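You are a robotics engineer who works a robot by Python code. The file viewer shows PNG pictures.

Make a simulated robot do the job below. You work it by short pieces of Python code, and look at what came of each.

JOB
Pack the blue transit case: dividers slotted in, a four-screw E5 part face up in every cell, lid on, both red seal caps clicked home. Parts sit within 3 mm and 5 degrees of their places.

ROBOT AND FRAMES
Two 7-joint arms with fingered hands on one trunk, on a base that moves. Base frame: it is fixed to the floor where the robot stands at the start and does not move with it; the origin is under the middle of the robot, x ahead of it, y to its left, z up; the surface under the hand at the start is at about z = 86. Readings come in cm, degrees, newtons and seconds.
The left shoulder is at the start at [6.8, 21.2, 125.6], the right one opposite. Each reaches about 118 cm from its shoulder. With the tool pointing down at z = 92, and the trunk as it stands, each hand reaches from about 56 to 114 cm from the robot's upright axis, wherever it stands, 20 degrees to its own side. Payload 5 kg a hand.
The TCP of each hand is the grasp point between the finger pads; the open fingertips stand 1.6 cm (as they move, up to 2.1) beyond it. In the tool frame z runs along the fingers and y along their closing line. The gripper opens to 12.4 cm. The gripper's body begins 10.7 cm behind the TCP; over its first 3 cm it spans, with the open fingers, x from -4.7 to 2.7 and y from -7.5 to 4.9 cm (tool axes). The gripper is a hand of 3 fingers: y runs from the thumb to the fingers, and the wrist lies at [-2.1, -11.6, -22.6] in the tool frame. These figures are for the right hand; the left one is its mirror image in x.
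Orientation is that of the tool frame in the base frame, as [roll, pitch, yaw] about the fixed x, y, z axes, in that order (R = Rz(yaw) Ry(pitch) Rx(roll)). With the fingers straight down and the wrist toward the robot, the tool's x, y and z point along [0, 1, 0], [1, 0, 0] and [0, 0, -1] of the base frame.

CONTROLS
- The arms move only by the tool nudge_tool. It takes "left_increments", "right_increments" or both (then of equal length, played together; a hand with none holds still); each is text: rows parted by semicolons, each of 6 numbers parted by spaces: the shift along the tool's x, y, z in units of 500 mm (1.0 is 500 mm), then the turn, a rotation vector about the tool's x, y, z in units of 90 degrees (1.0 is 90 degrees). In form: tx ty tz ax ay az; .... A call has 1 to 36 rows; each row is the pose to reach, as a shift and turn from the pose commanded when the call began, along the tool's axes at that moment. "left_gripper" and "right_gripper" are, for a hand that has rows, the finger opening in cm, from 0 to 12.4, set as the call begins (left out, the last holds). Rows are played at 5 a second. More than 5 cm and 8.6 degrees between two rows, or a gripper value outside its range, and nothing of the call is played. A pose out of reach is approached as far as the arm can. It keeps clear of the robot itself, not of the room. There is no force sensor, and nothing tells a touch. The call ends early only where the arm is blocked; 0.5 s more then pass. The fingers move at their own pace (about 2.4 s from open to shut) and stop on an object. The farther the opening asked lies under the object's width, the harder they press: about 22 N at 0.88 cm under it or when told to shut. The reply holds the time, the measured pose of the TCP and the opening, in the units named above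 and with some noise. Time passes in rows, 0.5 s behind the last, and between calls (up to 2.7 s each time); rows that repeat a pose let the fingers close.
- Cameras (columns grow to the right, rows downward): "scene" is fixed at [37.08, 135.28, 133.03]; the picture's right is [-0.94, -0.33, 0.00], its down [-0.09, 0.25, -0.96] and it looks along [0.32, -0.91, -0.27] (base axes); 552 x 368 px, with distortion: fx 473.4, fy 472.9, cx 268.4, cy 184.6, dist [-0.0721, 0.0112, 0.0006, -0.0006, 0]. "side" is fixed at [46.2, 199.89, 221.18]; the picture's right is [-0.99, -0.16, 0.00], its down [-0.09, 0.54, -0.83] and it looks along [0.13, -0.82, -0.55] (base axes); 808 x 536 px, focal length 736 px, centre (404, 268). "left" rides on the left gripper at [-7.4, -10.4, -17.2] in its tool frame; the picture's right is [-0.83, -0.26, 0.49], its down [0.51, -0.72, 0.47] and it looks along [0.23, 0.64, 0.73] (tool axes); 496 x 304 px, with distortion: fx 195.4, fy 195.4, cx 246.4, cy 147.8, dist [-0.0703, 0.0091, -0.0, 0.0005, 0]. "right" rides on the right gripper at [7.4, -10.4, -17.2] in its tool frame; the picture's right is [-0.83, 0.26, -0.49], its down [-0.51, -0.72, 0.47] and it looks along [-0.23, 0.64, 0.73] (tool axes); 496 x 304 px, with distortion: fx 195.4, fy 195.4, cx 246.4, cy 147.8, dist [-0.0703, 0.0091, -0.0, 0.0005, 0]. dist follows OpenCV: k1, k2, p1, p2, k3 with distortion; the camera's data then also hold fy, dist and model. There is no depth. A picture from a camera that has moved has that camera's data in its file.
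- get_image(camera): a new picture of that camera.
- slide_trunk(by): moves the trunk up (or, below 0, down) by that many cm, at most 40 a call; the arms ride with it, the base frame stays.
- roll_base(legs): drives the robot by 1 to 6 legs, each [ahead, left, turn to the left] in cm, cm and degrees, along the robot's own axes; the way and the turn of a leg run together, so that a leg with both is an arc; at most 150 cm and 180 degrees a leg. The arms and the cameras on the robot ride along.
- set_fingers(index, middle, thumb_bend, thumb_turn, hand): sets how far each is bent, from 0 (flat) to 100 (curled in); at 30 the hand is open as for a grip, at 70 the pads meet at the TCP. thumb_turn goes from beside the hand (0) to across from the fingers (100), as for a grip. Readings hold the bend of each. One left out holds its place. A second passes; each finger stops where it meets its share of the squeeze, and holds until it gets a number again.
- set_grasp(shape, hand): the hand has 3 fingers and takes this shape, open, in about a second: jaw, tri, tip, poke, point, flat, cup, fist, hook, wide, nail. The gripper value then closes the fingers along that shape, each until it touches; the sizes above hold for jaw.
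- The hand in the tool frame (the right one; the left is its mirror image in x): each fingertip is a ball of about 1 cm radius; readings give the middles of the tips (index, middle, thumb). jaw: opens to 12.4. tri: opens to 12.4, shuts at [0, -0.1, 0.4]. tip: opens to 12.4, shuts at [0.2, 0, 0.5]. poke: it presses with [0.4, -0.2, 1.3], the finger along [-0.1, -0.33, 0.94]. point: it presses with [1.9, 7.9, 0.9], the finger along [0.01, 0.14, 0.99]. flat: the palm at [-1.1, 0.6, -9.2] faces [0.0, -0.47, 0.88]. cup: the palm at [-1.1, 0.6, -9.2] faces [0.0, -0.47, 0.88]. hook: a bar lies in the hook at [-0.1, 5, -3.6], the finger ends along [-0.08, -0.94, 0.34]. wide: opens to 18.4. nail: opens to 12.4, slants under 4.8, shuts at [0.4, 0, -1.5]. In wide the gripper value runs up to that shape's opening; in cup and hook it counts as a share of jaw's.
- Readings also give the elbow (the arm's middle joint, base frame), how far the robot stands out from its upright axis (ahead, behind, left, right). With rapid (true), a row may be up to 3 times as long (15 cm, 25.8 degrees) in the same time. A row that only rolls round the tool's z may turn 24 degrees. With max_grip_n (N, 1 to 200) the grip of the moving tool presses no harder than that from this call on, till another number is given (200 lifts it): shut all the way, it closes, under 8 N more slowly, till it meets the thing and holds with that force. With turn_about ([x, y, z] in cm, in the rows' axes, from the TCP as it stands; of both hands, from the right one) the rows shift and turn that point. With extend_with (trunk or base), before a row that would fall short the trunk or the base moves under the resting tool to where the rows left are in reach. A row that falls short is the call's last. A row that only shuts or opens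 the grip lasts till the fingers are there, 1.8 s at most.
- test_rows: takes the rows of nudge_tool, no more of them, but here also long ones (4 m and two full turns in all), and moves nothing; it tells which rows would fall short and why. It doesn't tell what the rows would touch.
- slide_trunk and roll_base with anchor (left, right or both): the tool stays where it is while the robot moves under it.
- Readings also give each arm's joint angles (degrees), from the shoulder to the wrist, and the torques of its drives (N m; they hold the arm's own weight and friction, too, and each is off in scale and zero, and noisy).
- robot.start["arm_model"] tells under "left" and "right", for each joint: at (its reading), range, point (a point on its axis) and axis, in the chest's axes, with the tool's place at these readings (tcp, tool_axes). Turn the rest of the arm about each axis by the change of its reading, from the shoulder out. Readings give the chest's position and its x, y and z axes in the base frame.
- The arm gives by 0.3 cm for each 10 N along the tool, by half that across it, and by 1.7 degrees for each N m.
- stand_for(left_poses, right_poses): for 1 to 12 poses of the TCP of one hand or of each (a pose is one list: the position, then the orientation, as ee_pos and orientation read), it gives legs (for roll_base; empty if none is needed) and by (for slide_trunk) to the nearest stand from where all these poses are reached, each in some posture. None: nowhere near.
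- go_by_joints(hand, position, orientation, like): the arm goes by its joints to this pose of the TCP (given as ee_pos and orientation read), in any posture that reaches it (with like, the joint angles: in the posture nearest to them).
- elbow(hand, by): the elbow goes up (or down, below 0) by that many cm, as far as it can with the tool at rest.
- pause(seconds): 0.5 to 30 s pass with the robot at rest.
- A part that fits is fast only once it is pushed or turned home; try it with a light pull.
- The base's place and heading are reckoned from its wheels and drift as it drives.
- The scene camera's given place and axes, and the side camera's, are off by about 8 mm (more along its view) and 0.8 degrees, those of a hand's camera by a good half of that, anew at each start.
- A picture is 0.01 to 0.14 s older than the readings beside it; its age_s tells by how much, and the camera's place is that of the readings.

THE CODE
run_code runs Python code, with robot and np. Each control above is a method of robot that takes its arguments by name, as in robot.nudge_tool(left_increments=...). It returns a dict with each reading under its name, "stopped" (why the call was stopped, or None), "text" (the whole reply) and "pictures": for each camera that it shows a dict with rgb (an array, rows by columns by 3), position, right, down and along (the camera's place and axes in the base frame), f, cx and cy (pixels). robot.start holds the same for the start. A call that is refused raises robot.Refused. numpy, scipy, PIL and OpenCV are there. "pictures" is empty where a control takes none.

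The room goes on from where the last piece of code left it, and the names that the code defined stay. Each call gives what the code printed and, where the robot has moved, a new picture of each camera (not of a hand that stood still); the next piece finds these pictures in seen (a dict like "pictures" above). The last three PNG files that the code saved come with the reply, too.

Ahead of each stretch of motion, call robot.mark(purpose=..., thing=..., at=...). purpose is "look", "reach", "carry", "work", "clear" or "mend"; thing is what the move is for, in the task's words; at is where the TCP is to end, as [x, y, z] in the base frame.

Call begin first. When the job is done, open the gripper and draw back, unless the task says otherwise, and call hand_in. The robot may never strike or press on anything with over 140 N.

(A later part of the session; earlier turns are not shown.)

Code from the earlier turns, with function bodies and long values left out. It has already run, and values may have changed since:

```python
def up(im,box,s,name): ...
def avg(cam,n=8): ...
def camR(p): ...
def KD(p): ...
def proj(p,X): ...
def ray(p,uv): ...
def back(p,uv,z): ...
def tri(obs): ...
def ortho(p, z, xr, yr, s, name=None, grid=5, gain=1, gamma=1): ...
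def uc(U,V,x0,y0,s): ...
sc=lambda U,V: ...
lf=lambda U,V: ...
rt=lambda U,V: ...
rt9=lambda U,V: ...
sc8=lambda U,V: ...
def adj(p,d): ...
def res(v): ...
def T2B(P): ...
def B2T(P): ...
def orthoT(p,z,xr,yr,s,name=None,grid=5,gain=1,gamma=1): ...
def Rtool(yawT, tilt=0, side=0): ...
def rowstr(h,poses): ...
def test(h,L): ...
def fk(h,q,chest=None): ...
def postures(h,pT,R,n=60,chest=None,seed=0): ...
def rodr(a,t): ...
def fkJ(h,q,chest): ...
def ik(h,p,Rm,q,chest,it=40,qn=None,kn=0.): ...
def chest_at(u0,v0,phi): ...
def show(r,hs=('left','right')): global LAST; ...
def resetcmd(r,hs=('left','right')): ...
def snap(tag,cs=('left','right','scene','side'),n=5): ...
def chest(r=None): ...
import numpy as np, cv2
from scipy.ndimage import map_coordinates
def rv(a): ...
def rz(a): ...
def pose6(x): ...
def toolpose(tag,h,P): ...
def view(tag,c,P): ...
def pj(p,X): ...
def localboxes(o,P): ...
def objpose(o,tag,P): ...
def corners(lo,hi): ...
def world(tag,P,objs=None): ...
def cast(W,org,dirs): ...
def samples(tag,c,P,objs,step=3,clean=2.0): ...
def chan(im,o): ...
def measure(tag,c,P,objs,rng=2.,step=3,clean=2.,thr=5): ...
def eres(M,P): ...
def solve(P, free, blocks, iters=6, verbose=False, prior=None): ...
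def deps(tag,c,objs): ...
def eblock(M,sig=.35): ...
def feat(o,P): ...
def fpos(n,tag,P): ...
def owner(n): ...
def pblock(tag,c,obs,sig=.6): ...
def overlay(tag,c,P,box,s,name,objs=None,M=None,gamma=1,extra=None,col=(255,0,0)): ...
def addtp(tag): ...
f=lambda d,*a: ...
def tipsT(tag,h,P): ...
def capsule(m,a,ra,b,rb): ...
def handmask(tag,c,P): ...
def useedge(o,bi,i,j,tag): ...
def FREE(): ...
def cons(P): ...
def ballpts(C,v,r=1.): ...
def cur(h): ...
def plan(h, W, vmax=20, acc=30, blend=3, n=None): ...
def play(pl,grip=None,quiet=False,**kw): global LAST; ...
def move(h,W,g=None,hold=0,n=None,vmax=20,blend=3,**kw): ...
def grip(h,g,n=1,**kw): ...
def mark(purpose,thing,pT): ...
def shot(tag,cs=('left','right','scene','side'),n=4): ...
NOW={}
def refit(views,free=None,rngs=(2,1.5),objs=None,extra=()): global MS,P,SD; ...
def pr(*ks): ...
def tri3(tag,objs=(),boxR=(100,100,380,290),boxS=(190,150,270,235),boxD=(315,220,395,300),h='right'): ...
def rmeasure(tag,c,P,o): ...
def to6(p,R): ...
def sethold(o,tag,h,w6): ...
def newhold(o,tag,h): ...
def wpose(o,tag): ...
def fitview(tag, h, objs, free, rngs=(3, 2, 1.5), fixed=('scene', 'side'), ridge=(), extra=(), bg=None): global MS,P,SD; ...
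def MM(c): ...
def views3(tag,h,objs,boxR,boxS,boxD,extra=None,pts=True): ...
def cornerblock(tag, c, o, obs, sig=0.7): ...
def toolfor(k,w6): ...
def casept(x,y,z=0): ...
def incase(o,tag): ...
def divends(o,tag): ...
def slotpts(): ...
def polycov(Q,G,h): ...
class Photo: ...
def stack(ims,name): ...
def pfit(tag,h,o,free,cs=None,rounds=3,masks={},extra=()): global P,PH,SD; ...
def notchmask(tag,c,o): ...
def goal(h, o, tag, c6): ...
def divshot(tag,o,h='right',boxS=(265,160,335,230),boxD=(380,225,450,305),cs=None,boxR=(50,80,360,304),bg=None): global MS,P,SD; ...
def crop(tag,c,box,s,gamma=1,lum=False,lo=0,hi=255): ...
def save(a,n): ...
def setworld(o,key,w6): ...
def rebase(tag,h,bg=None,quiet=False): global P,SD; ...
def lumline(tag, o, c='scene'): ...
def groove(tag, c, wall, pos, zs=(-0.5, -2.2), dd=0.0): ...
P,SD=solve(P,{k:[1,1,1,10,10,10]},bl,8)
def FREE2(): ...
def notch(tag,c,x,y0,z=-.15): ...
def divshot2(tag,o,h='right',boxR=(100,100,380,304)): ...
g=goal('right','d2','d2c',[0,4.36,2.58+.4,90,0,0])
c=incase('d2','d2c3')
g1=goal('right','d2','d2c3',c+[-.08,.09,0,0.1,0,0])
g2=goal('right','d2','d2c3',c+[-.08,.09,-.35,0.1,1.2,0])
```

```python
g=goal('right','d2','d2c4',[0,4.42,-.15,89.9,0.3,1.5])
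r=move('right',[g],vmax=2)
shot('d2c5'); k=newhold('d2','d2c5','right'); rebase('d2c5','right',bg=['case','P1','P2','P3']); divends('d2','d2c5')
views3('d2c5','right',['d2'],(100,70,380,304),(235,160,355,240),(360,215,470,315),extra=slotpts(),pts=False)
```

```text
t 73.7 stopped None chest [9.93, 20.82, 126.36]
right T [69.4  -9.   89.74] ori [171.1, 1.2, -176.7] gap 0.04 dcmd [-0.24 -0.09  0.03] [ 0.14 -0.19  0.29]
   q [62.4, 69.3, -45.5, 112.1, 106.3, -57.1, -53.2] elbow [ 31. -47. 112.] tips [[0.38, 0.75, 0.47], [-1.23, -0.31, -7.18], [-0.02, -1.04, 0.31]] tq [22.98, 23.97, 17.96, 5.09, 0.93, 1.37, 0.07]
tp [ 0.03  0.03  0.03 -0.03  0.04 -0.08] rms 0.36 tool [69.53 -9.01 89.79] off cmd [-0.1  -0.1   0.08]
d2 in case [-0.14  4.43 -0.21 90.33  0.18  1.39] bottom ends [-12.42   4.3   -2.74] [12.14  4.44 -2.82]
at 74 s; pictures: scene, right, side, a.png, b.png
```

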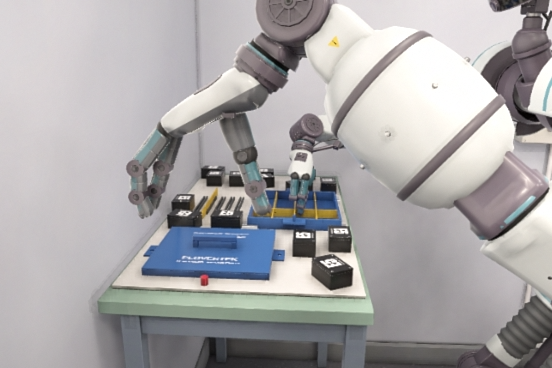

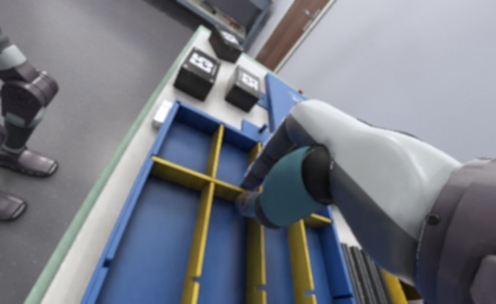

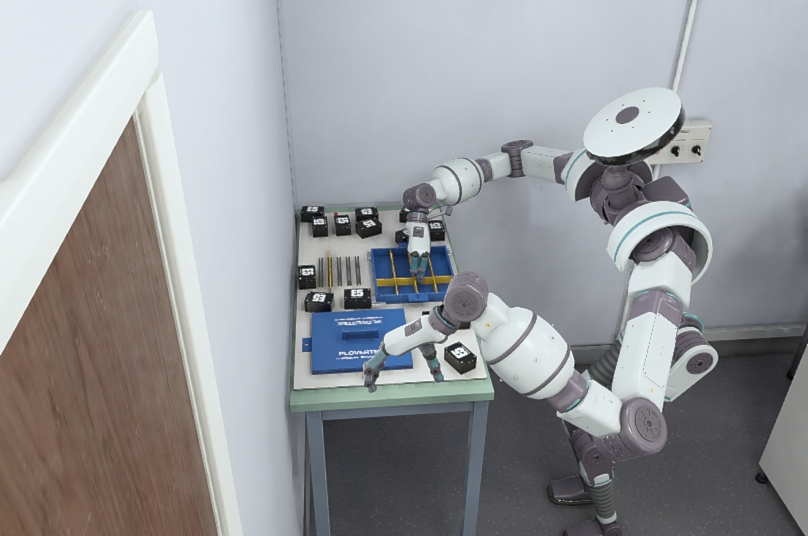

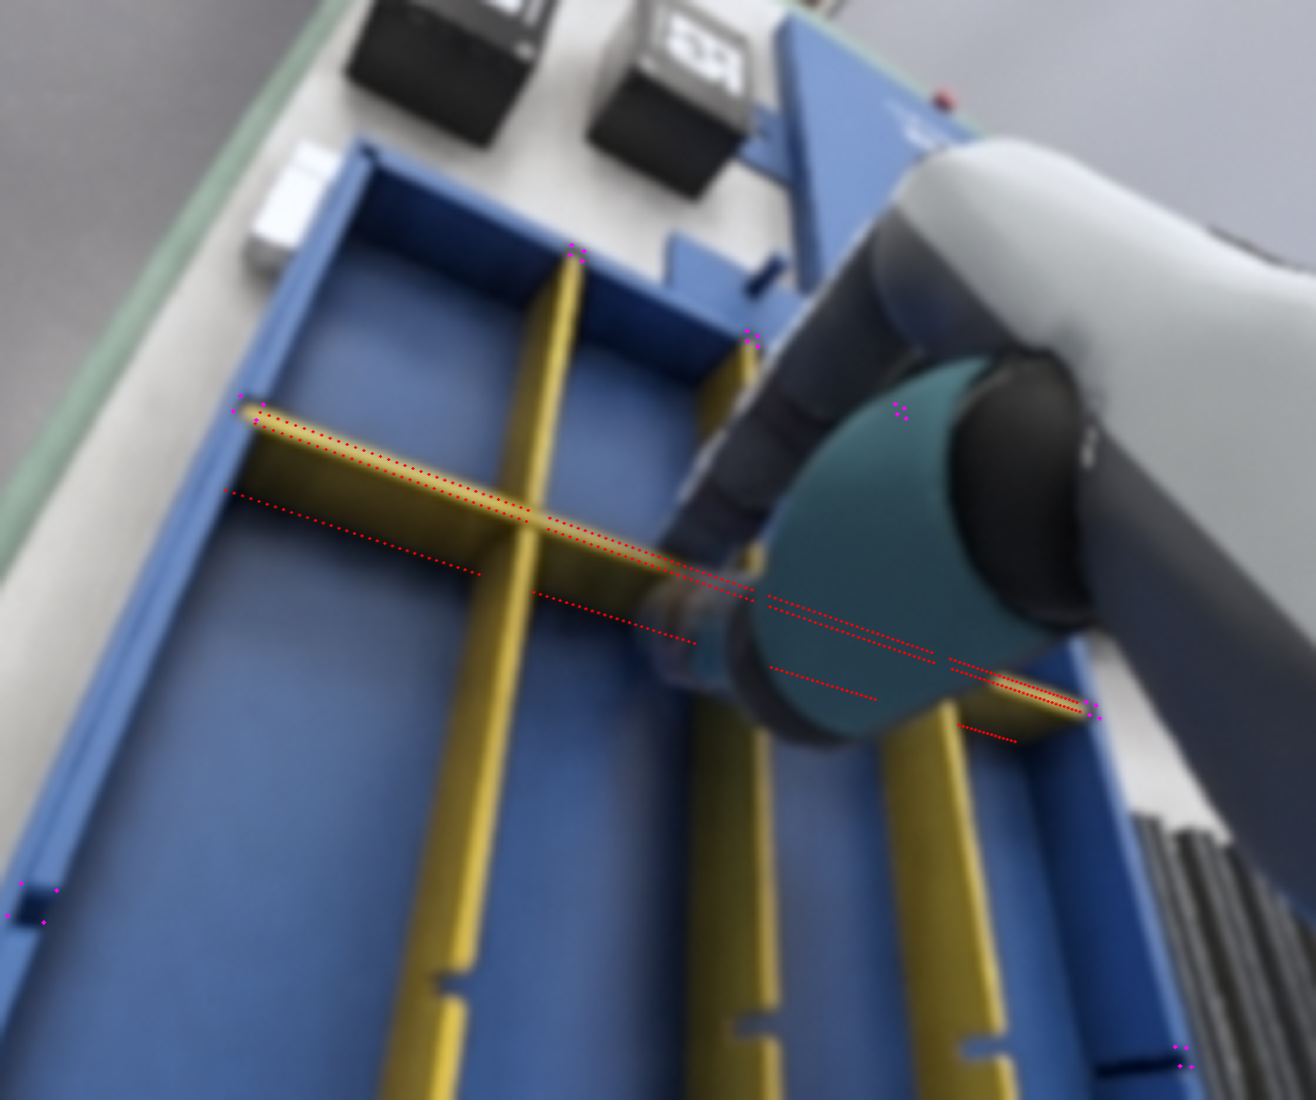

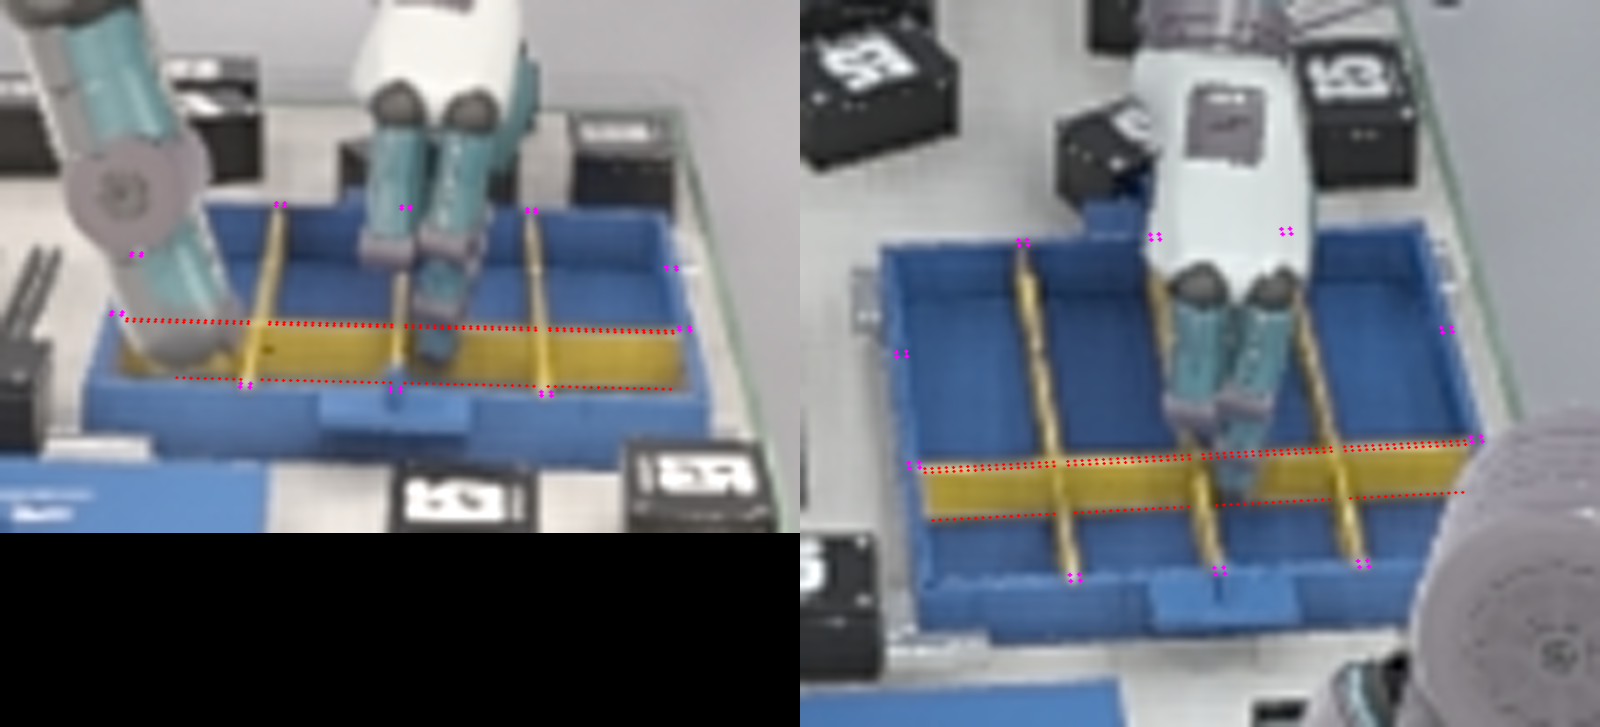

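```python
setworld('d2','d2in',np.r_[casept(0,4.4,-.03),P['case'][3]+90,0,0])
mark('clear','first cross divider',cur('right')[0]+[0,0,4])
r=grip('right',1.0,n=1,quiet=True)
p,R=cur('right'); t=P['d4'][:3]+[0.05,1.55,0]
mark('reach','second cross divider',t)
r=move('right',[(p+[0,0,4.5],None,8),(t+[0,0,5],Rtool(-11,-8)),(t+[0,0,1.2],None,6)],blend=3)
shot('d4h'); off=rebase('d4h','right',bg=['case','d4','P4','P5','P6','lid']); T=tipsT('d4h','right',P); print(T)
e=P['d4'][0]-(T[0,0]+T[2,0])/2; assert abs(e)<.4
r=move('right',[(cur('right')[0]+[e*.6,0,-1.3],None)],g=.8,vmax=3)
r=grip('right',0,n=1,max_grip_n=10)
assert r['right_fingertips'][0][1]<1.05
P['dstd@R']=np.array([.38,-1.36,-.03,11.,3.1,7.5])
tp,tR=toolfor('dstd@R',np.r_[casept(0,-4.39,2.58+1.3),P['case'][3]+90,0,0])
mark('carry','second cross divider',casept(0,-4.39,0))
p,R=cur('right')
pl=plan('right',[(p+[0,0,6.8],None,6),(tp+[0,0,2.2],tR),(tp,None,3)],vmax=16,blend=2)
r=play({'right':pl})
NOW['d4']='dstd@R'
divshot2('d4c','d4')
```

```text
t 79.7 stopped None chest [9.92, 20.9, 126.41]
right T [ 97.54 -16.83  90.82] ori [171.7, 0.0, 93.9] gap 1.16 dcmd [-0.12  0.    0.15] [-0.06 -0.29  0.2 ]
   q [75.6, 48.5, -48.5, 92.8, 32.6, -67.1, 47.8] elbow [ 44. -37. 105.] tips [[0.29, 1.51, 0.48], [-1.26, -0.37, -5.76], [-0.02, -1.48, 0.36]] tq [35.74, 14.88, 18.55, 8.38, -0.98, 1.26, 0.13]
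tp [ 0.02 -0.15 -0.03  0.    0.    0.17] rms 0.41 tool [ 97.56 -16.91  90.8 ] off cmd [-0.1  -0.08  0.13]
[[ 99.15 -16.92  90.54]
 [ 96.16 -17.93  96.45]
 [ 96.17 -16.67  90.23]]
t 80.8 stopped None chest [9.8, 20.83, 126.4]
right T [ 97.67 -16.92  89.46] ori [171.8, 0.0, 93.9] gap 0.85 dcmd [ 0.05 -0.09  0.09] [-0.04 -0.2   0.2 ]
   q [74.7, 48.2, -48.6, 92.1, 31.9, -66.1, 48.0] elbow [ 44. -37. 105.] tips [[0.38, 0.92, 0.31], [-1.3, -0.44, -6.26], [0.01, -0.98, 0.2]] tq [34.36, 14.6, 17.26, 7.2, -0.63, 1.24, 0.04]
t 81.5 stopped None chest [9.81, 20.84, 126.39]
right T [ 97.66 -16.92  89.45] ori [171.7, 0.0, 93.9] gap 0.81 dcmd [ 0.04 -0.08  0.08] [-0.06 -0.29  0.2 ]
   q [74.7, 48.2, -48.6, 92.1, 31.9, -66.1, 48.0] elbow [ 44. -37. 105.] tips [[0.38, 0.92, 0.31], [-1.28, -0.26, -7.1], [-0.01, -0.89, 0.19]] tq [34.81, 15.27, 17.37, 8.27, -0.76, 1.18, 0.07]
t 86.9 stopped None chest [9.78, 20.86, 126.45]
right T [ 69.48 -17.94  93.79] ori [171.9, 1.6, -177.0] gap 0.69 dcmd [-0.13 -0.12 -0.05] [ 0.14 -0.02 -0.38]
   q [61.9, 76.6, -41.7, 108.0, 116.0, -61.8, -62.3] elbow [ 27. -49. 116.] tips [[0.38, 0.92, 0.31], [-1.28, -0.26, -7.1], [0.03, -0.88, 0.16]] tq [22.16, 27.44, 18.69, 2.88, 0.95, 0.96, 0.08]
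tp [-0.06  0.08  0.02 -0.1  -0.09 -0.1 ] rms 0.35 tool [ 69.49 -17.82  93.81] off cmd [-0.12  0.   -0.03]
[('right', 'd4', 80, 0.02, 0.22), ('right', '*', 256, -0.01, 0.38), ('scene', 'd4', 44, 0.22, 0.19), ('side', 'd4', 58, -0.11, 0.16)]
   d4@Rd4c [ 0.41 -1.44 -0.19 10.03  3.13  8.03] [0.01 0.01 0.02 0.06 0.1  0.28]
   tp:d4c:right [-0.05  0.08  0.01 -0.1  -0.07 -0.09] [0.01 0.01 0.01 0.03 0.05 0.02]
d4 in case [-0.03 -4.36  3.7  88.63  0.05  0.5 ] bottom ends [-12.31  -4.09   1.14] [12.24 -4.68  1.12]
at 87 s; pictures: scene, right, side, a.png, b.png
```

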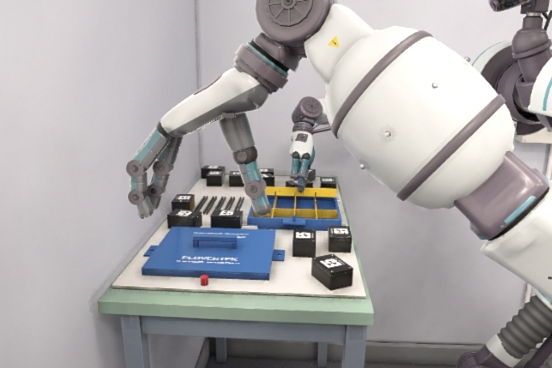

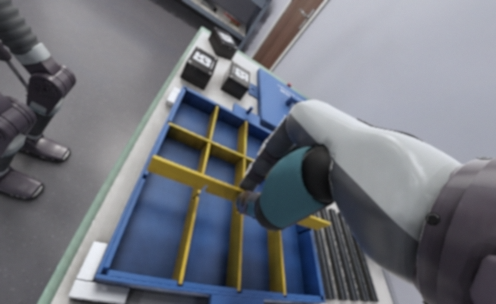

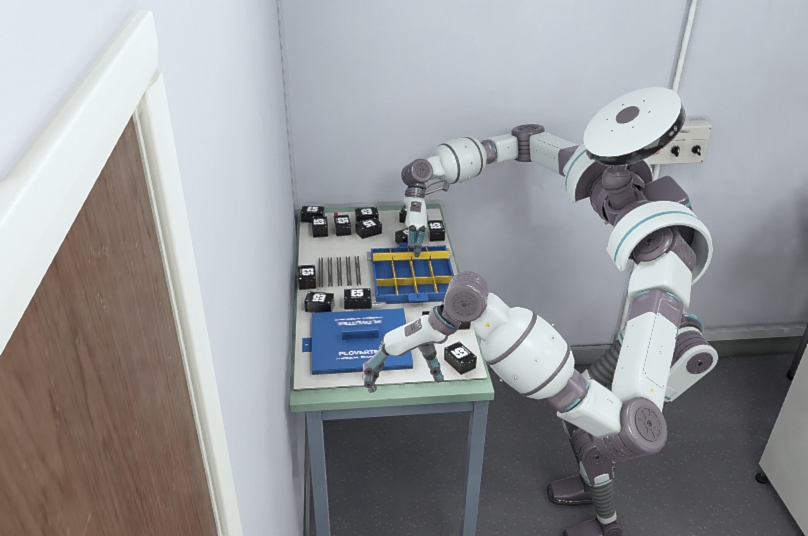

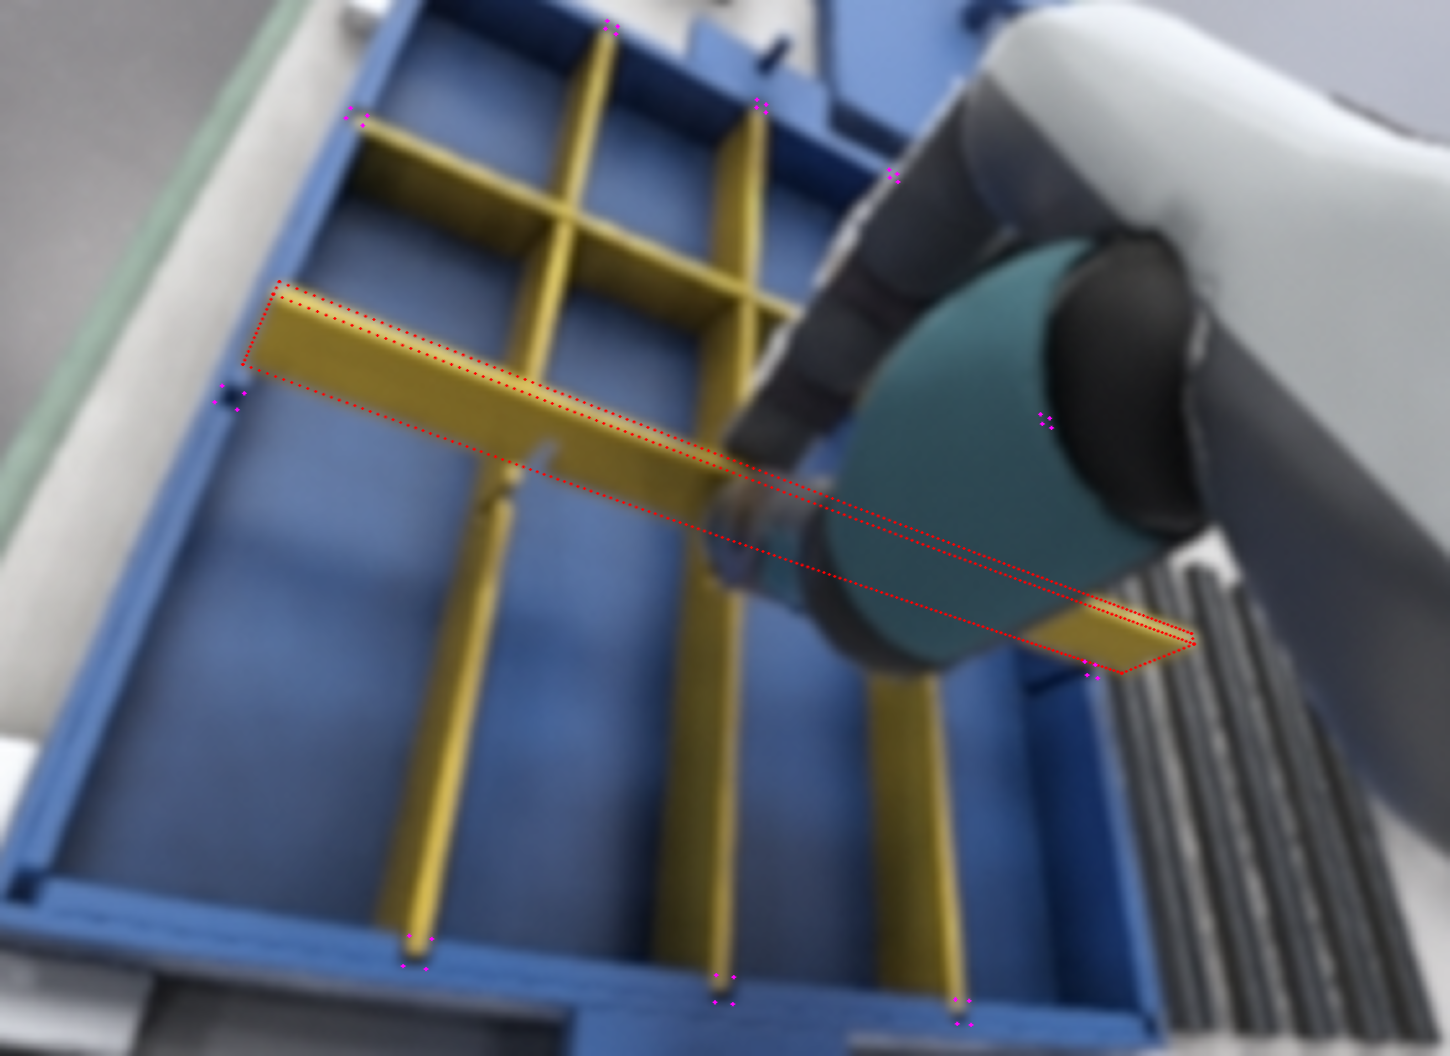

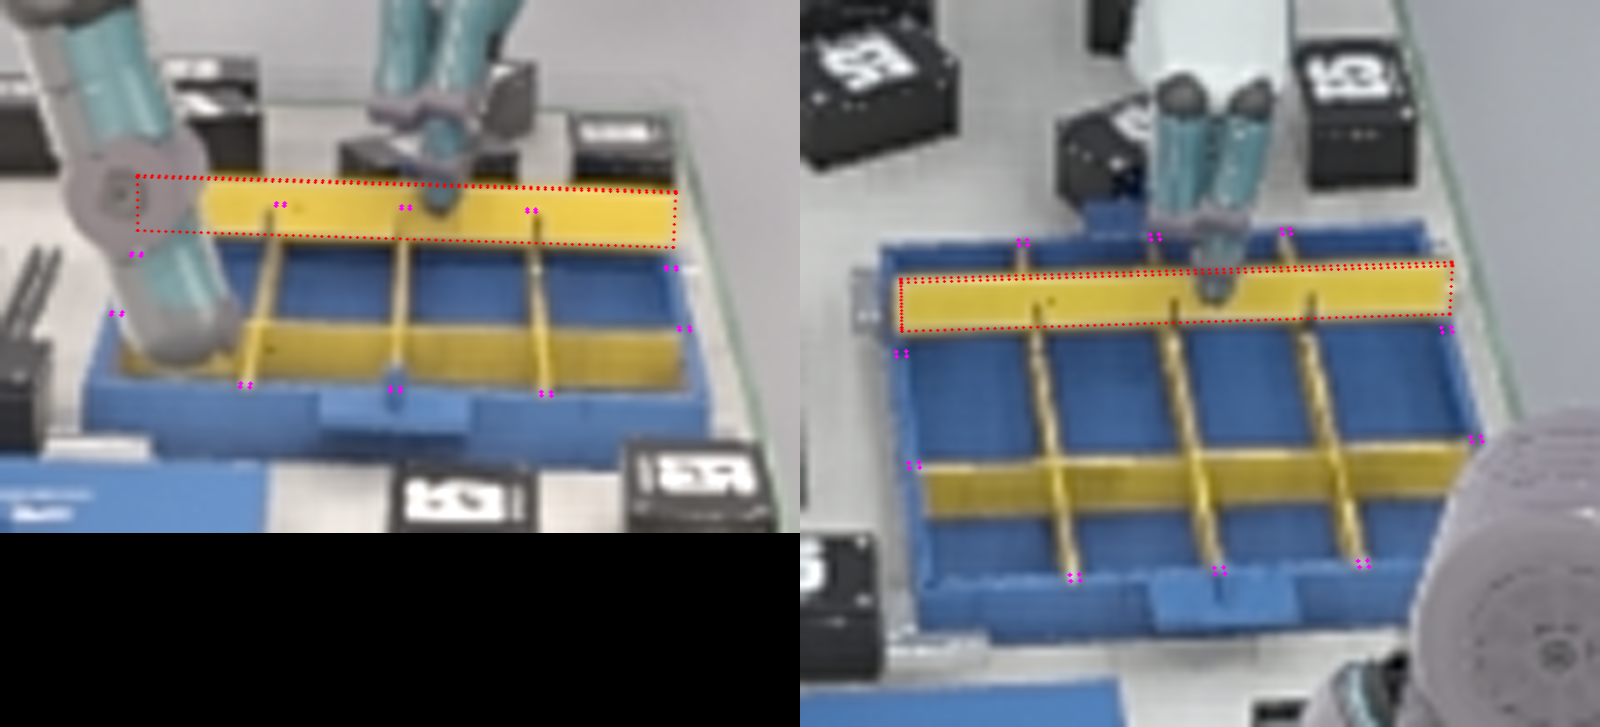

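```python
g=goal('right','d4','d4c',[-.03,-4.37,2.58+.3,90,0,0.3])
r=move('right',[g],vmax=2)
divshot2('d4c2','d4')
```

```text
t 88.0 stopped None chest [9.77, 20.86, 126.45]
right T [ 69.53 -17.92  93.09] ori [171.9, 1.7, -175.5] gap 0.69 dcmd [-0.09 -0.05  0.08] [-0.07 -0.07 -0.26]
   q [61.6, 75.8, -41.8, 107.1, 116.2, -62.7, -64.2] elbow [ 28. -49. 116.] tips [[0.38, 0.92, 0.31], [-1.28, -0.26, -7.1], [0.03, -0.88, 0.16]] tq [22.27, 27.45, 18.83, 3.62, 0.95, 0.86, 0.03]
tp [-0.03  0.06 -0.04 -0.09 -0.03 -0.07] rms 0.4 tool [ 69.54 -17.9   93.04] off cmd [-0.08 -0.03  0.02]
[('right', 'd4', 80, 0.04, 0.19), ('right', '*', 266, 0.01, 0.42), ('scene', 'd4', 40, 0.12, 0.15), ('side', 'd4', 54, -0.1, 0.16)]
   d4@Rd4c2 [ 0.42 -1.43 -0.23  9.93  3.14  7.93] [0.01 0.01 0.02 0.06 0.1  0.28]
   tp:d4c2:right [-0.03  0.06 -0.05 -0.08 -0.01 -0.07] [0.01 0.01 0.01 0.03 0.05 0.02]
d4 in case [ 0.01 -4.39  2.88 89.97  0.09  0.34] bottom ends [-12.28  -4.4    0.32] [12.28 -4.41  0.29]
at 88 s; pictures: scene, right, side, a.png, b.png
```

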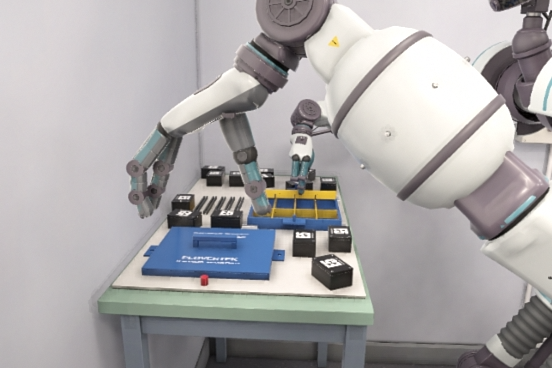

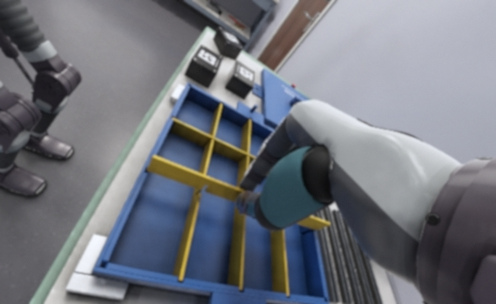

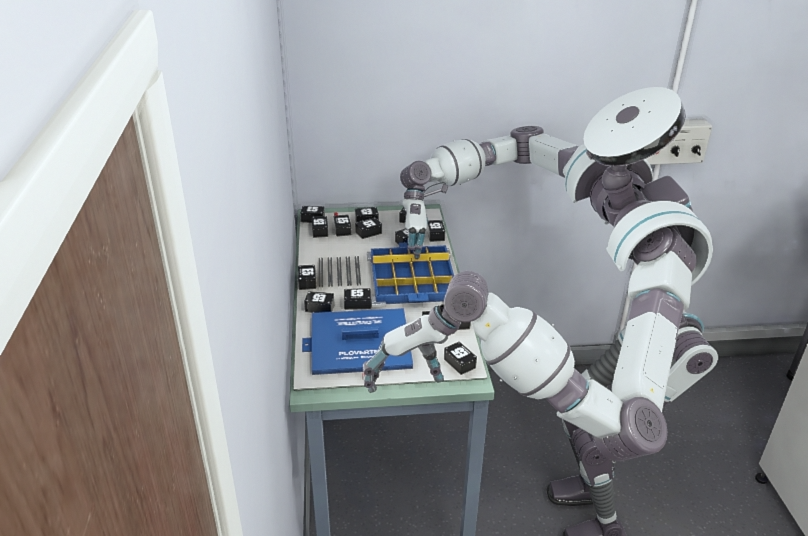

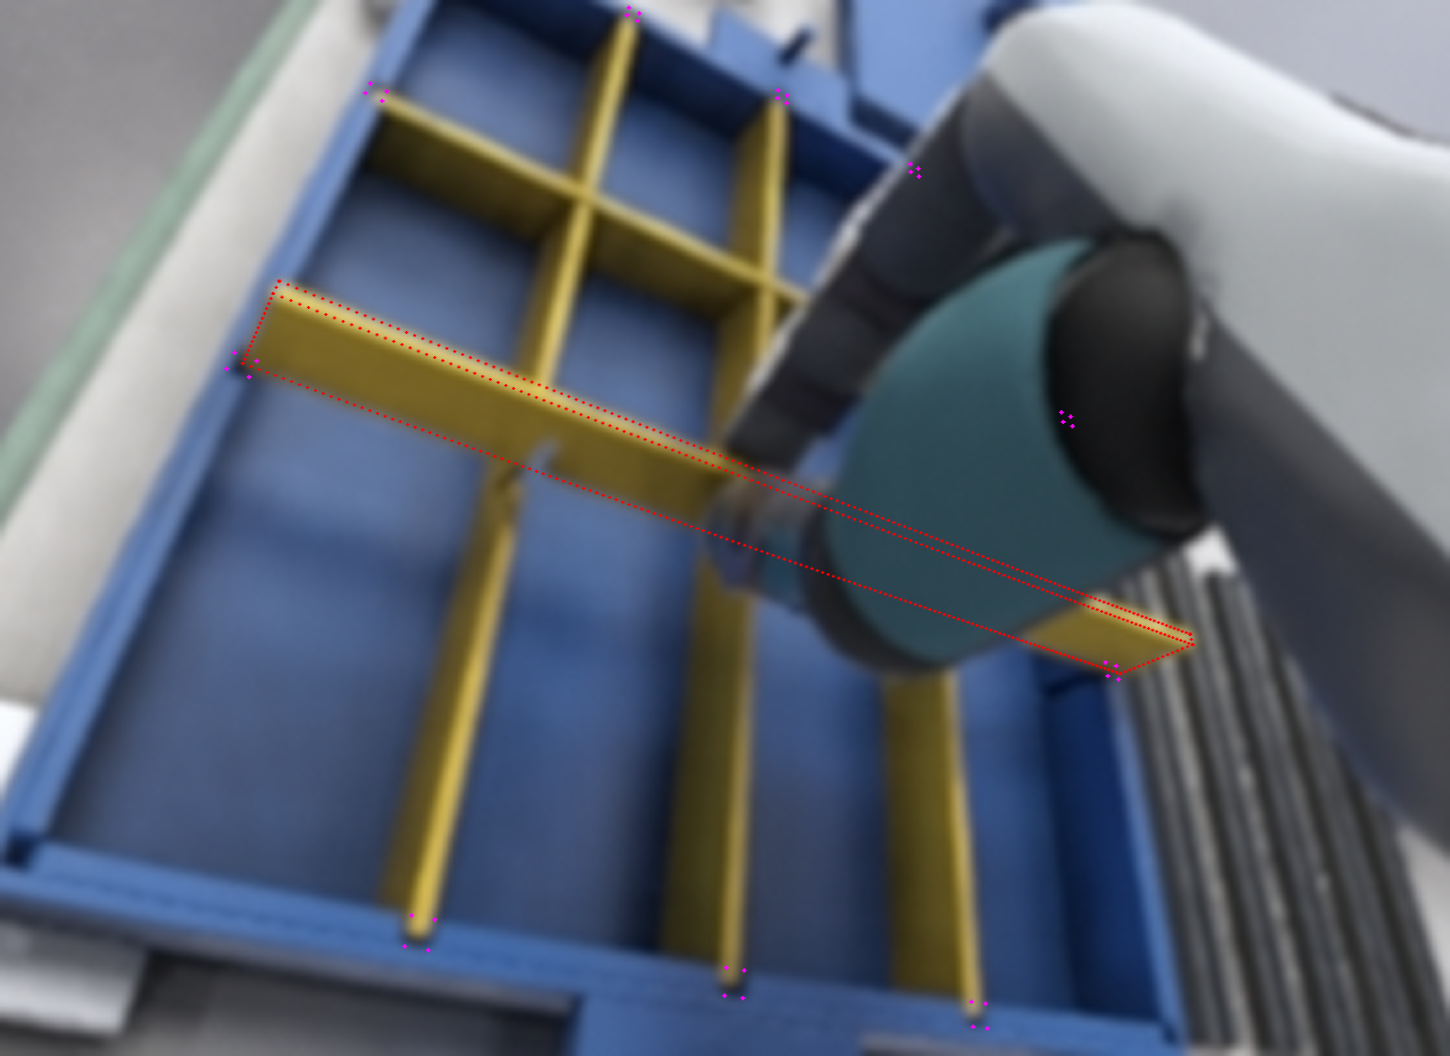

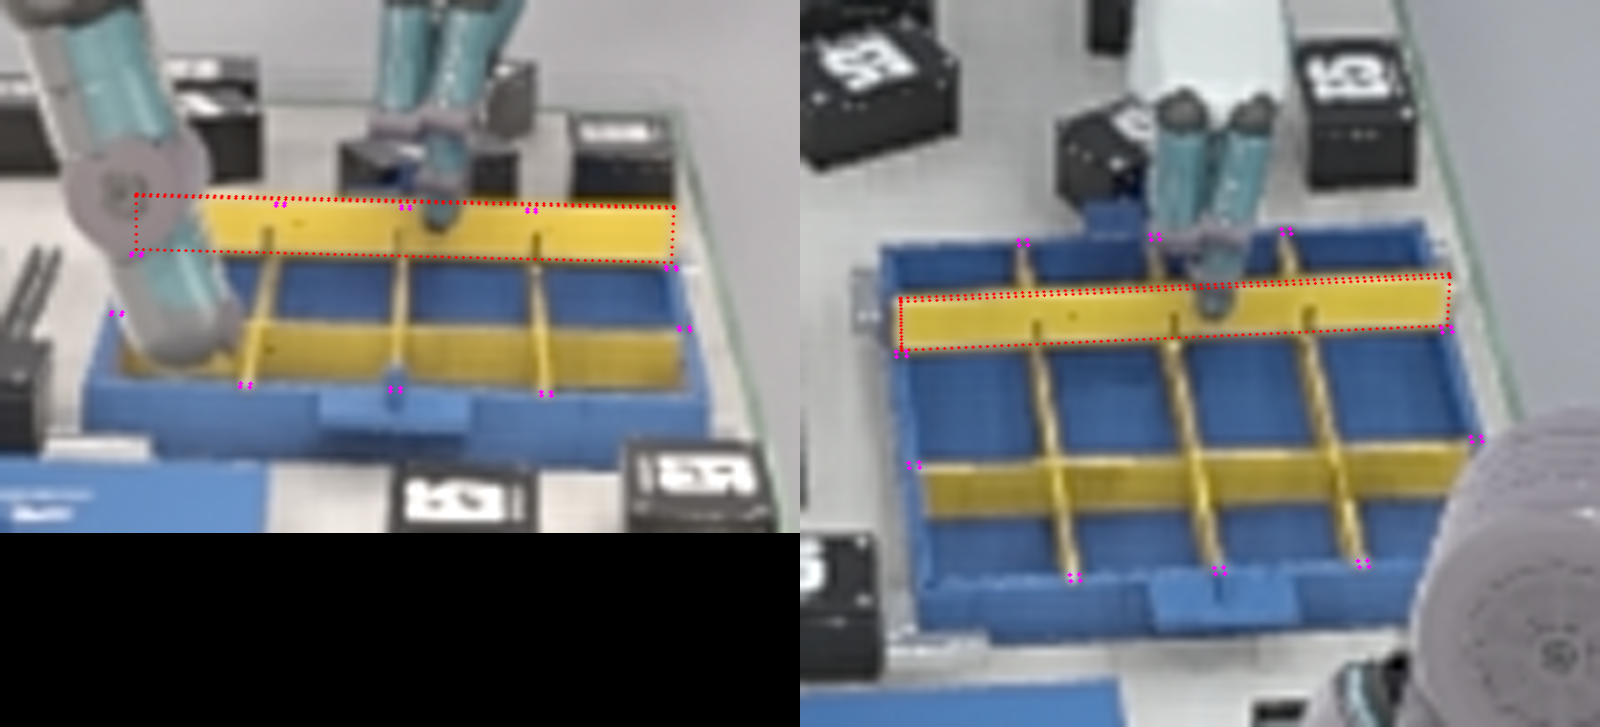

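```python
g2=goal('right','d4','d4c2',[-.03,-4.36,2.58-.7,89.97,0.09,.34])
r=move('right',[g2],vmax=1.5)
divshot2('d4c3','d4')
```

```text
t 89.0 stopped None chest [9.78, 20.86, 126.45]
right T [ 69.51 -17.84  92.07] ori [171.9, 1.7, -175.5] gap 0.69 dcmd [-0.07 -0.    0.06] [-0.07 -0.07 -0.26]
   q [60.8, 75.6, -42.0, 107.0, 115.9, -62.0, -64.7] elbow [ 28. -49. 115.] tips [[0.38, 0.92, 0.31], [-1.28, -0.26, -7.1], [0.03, -0.88, 0.16]] tq [22.26, 28.57, 19.24, 4.35, 1.0, 1.0, 0.1]
tp [-0.04  0.09  0.03 -0.07 -0.02 -0.05] rms 0.4 tool [ 69.44 -17.81  92.08] off cmd [-0.14  0.03  0.07]
[('right', 'd4', 72, 0.03, 0.21), ('right', '*', 276, 0.04, 0.42), ('scene', 'd4', 39, 0.03, 0.07), ('side', 'd4', 51, -0.09, 0.17)]
   d4@Rd4c3 [ 0.43 -1.43 -0.14  9.97  0.64  7.99] [0.01 0.01 0.02 0.06 0.1  0.28]
   tp:d4c3:right [-0.04  0.09  0.03 -0.07 -0.02 -0.05] [0.   0.01 0.01 0.03 0.05 0.02]
d4 in case [-0.09 -4.3   2.03 89.89 -2.42  0.42] bottom ends [-12.25  -4.3   -1.07] [12.29 -4.34 -0.03]
at 89 s; pictures: scene, right, side, a.png, b.png
```

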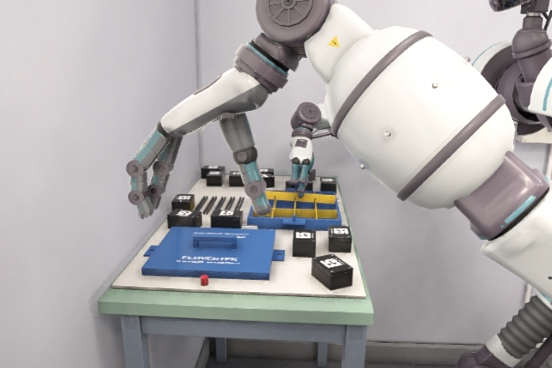

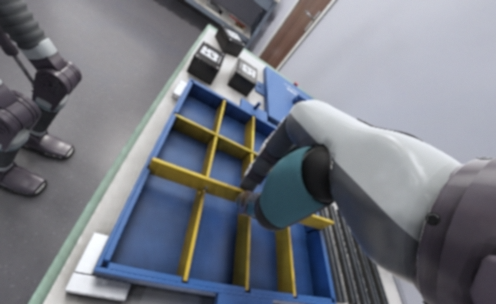

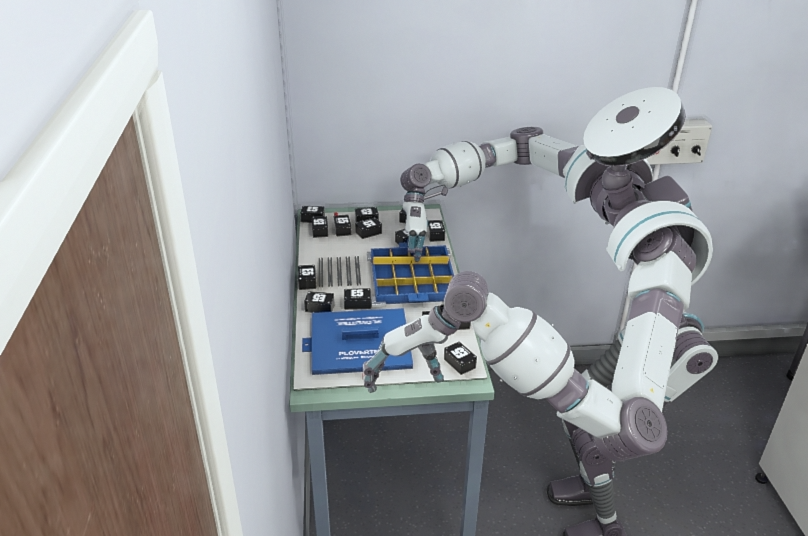

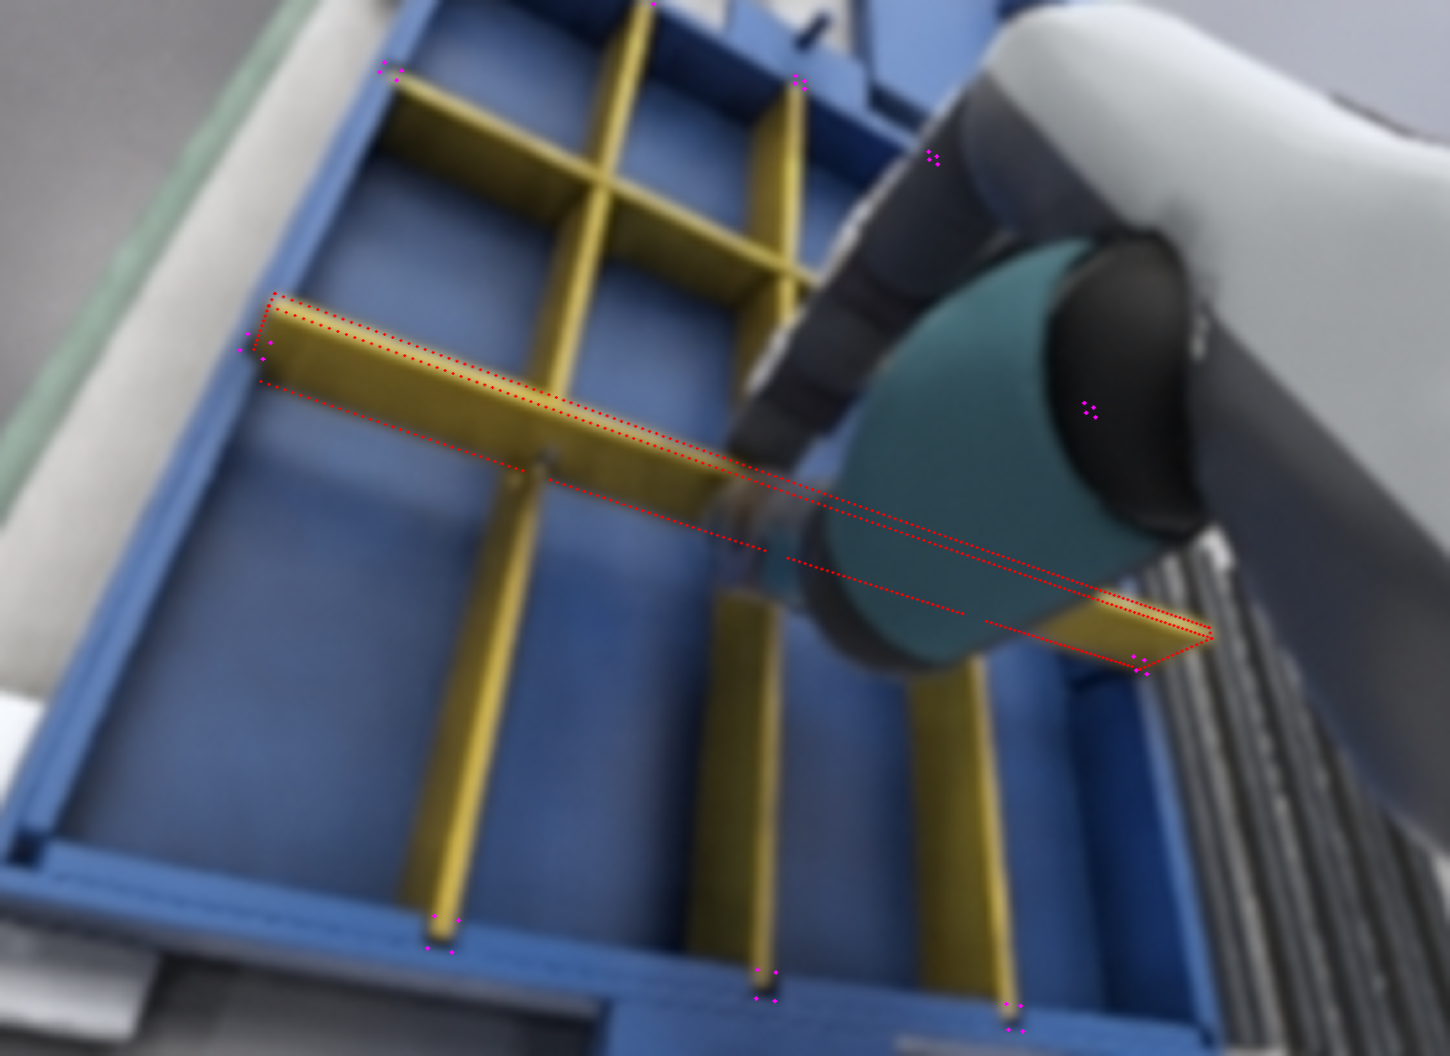

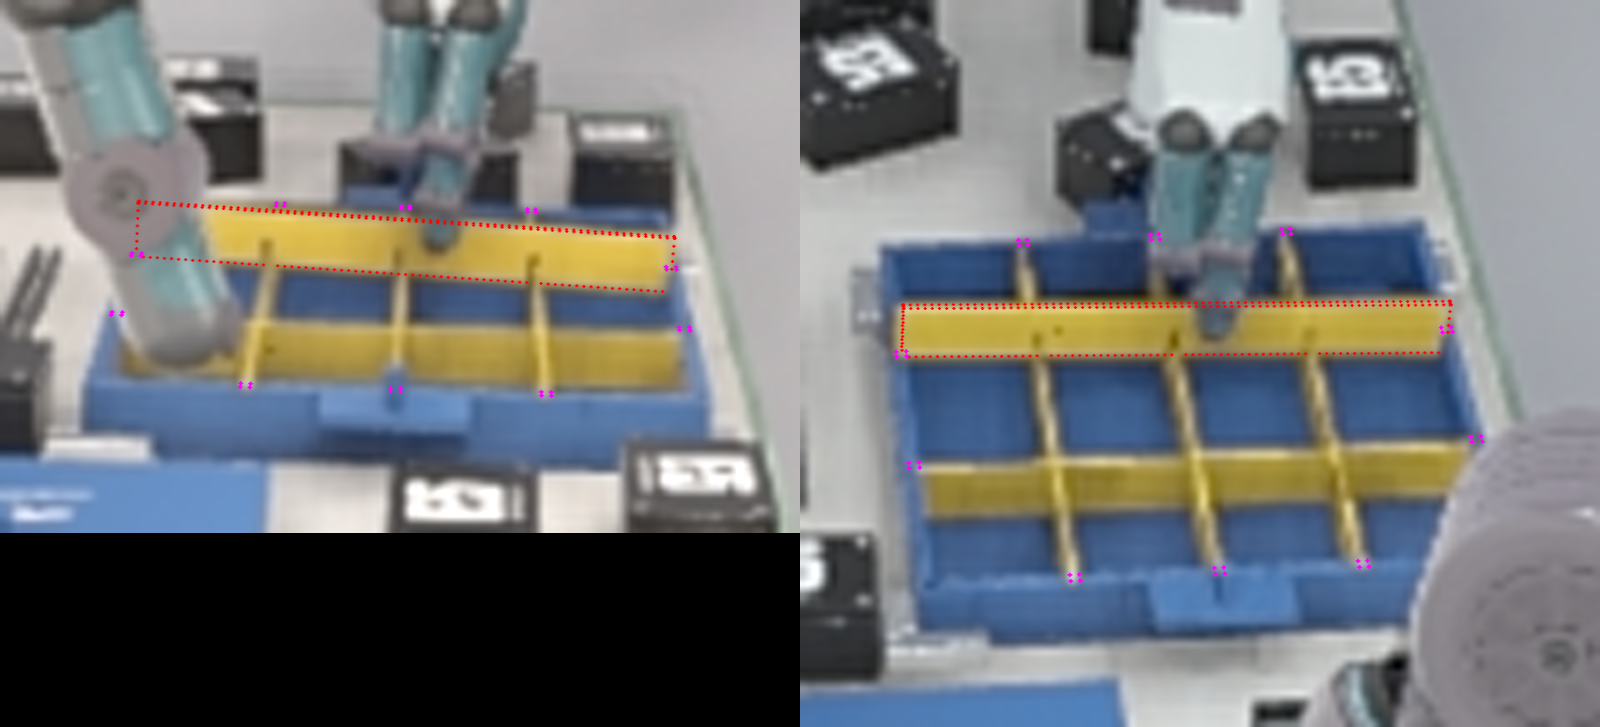

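```python
c=incase('d4','d4c3')
g1=goal('right','d4','d4c3',c+[-.1,-.04,0,0,0,0]); g2=goal('right','d4','d4c3',c+[-.1,-.04,-.35,0,.8,0])
r=move('right',[g1,(g2[0],g2[1],1.5)],vmax=.5,blend=.05)
divshot2('d4c4','d4')
```

```text
t 89.9 stopped None chest [9.79, 20.86, 126.45]
right T [ 69.59 -17.85  91.79] ori [172.2, 0.9, -175.5] gap 0.69 dcmd [0.1  0.03 0.11] [-0.23 -0.03 -0.26]
   q [60.9, 75.1, -42.2, 106.4, 115.7, -62.7, -64.4] elbow [ 28. -49. 115.] tips [[0.38, 0.92, 0.31], [-1.28, -0.26, -7.1], [0.03, -0.88, 0.16]] tq [22.17, 28.13, 18.87, 3.51, 0.96, 0.9, 0.04]
tp [-0.09  0.09 -0.05 -0.03 -0.04 -0.04] rms 0.42 tool [ 69.51 -17.85  91.72] off cmd [0.03 0.03 0.03]
[('right', 'd4', 70, 0.02, 0.21), ('right', '*', 280, 0.03, 0.45), ('scene', 'd4', 43, 0.06, 0.09), ('side', 'd4', 48, -0.11, 0.19)]
   d4@Rd4c4 [ 0.41 -1.42 -0.2   9.74  2.95  7.28] [0.01 0.01 0.02 0.07 0.11 0.28]
   tp:d4c4:right [-0.09  0.09 -0.05 -0.03 -0.03 -0.04] [0.   0.   0.01 0.03 0.05 0.02]
d4 in case [-0.03 -4.36  1.57 89.81  0.7  -0.23] bottom ends [-12.34  -4.3   -0.86] [12.21 -4.39 -1.16]
at 90 s; pictures: scene, right, side, a.png, b.png
```

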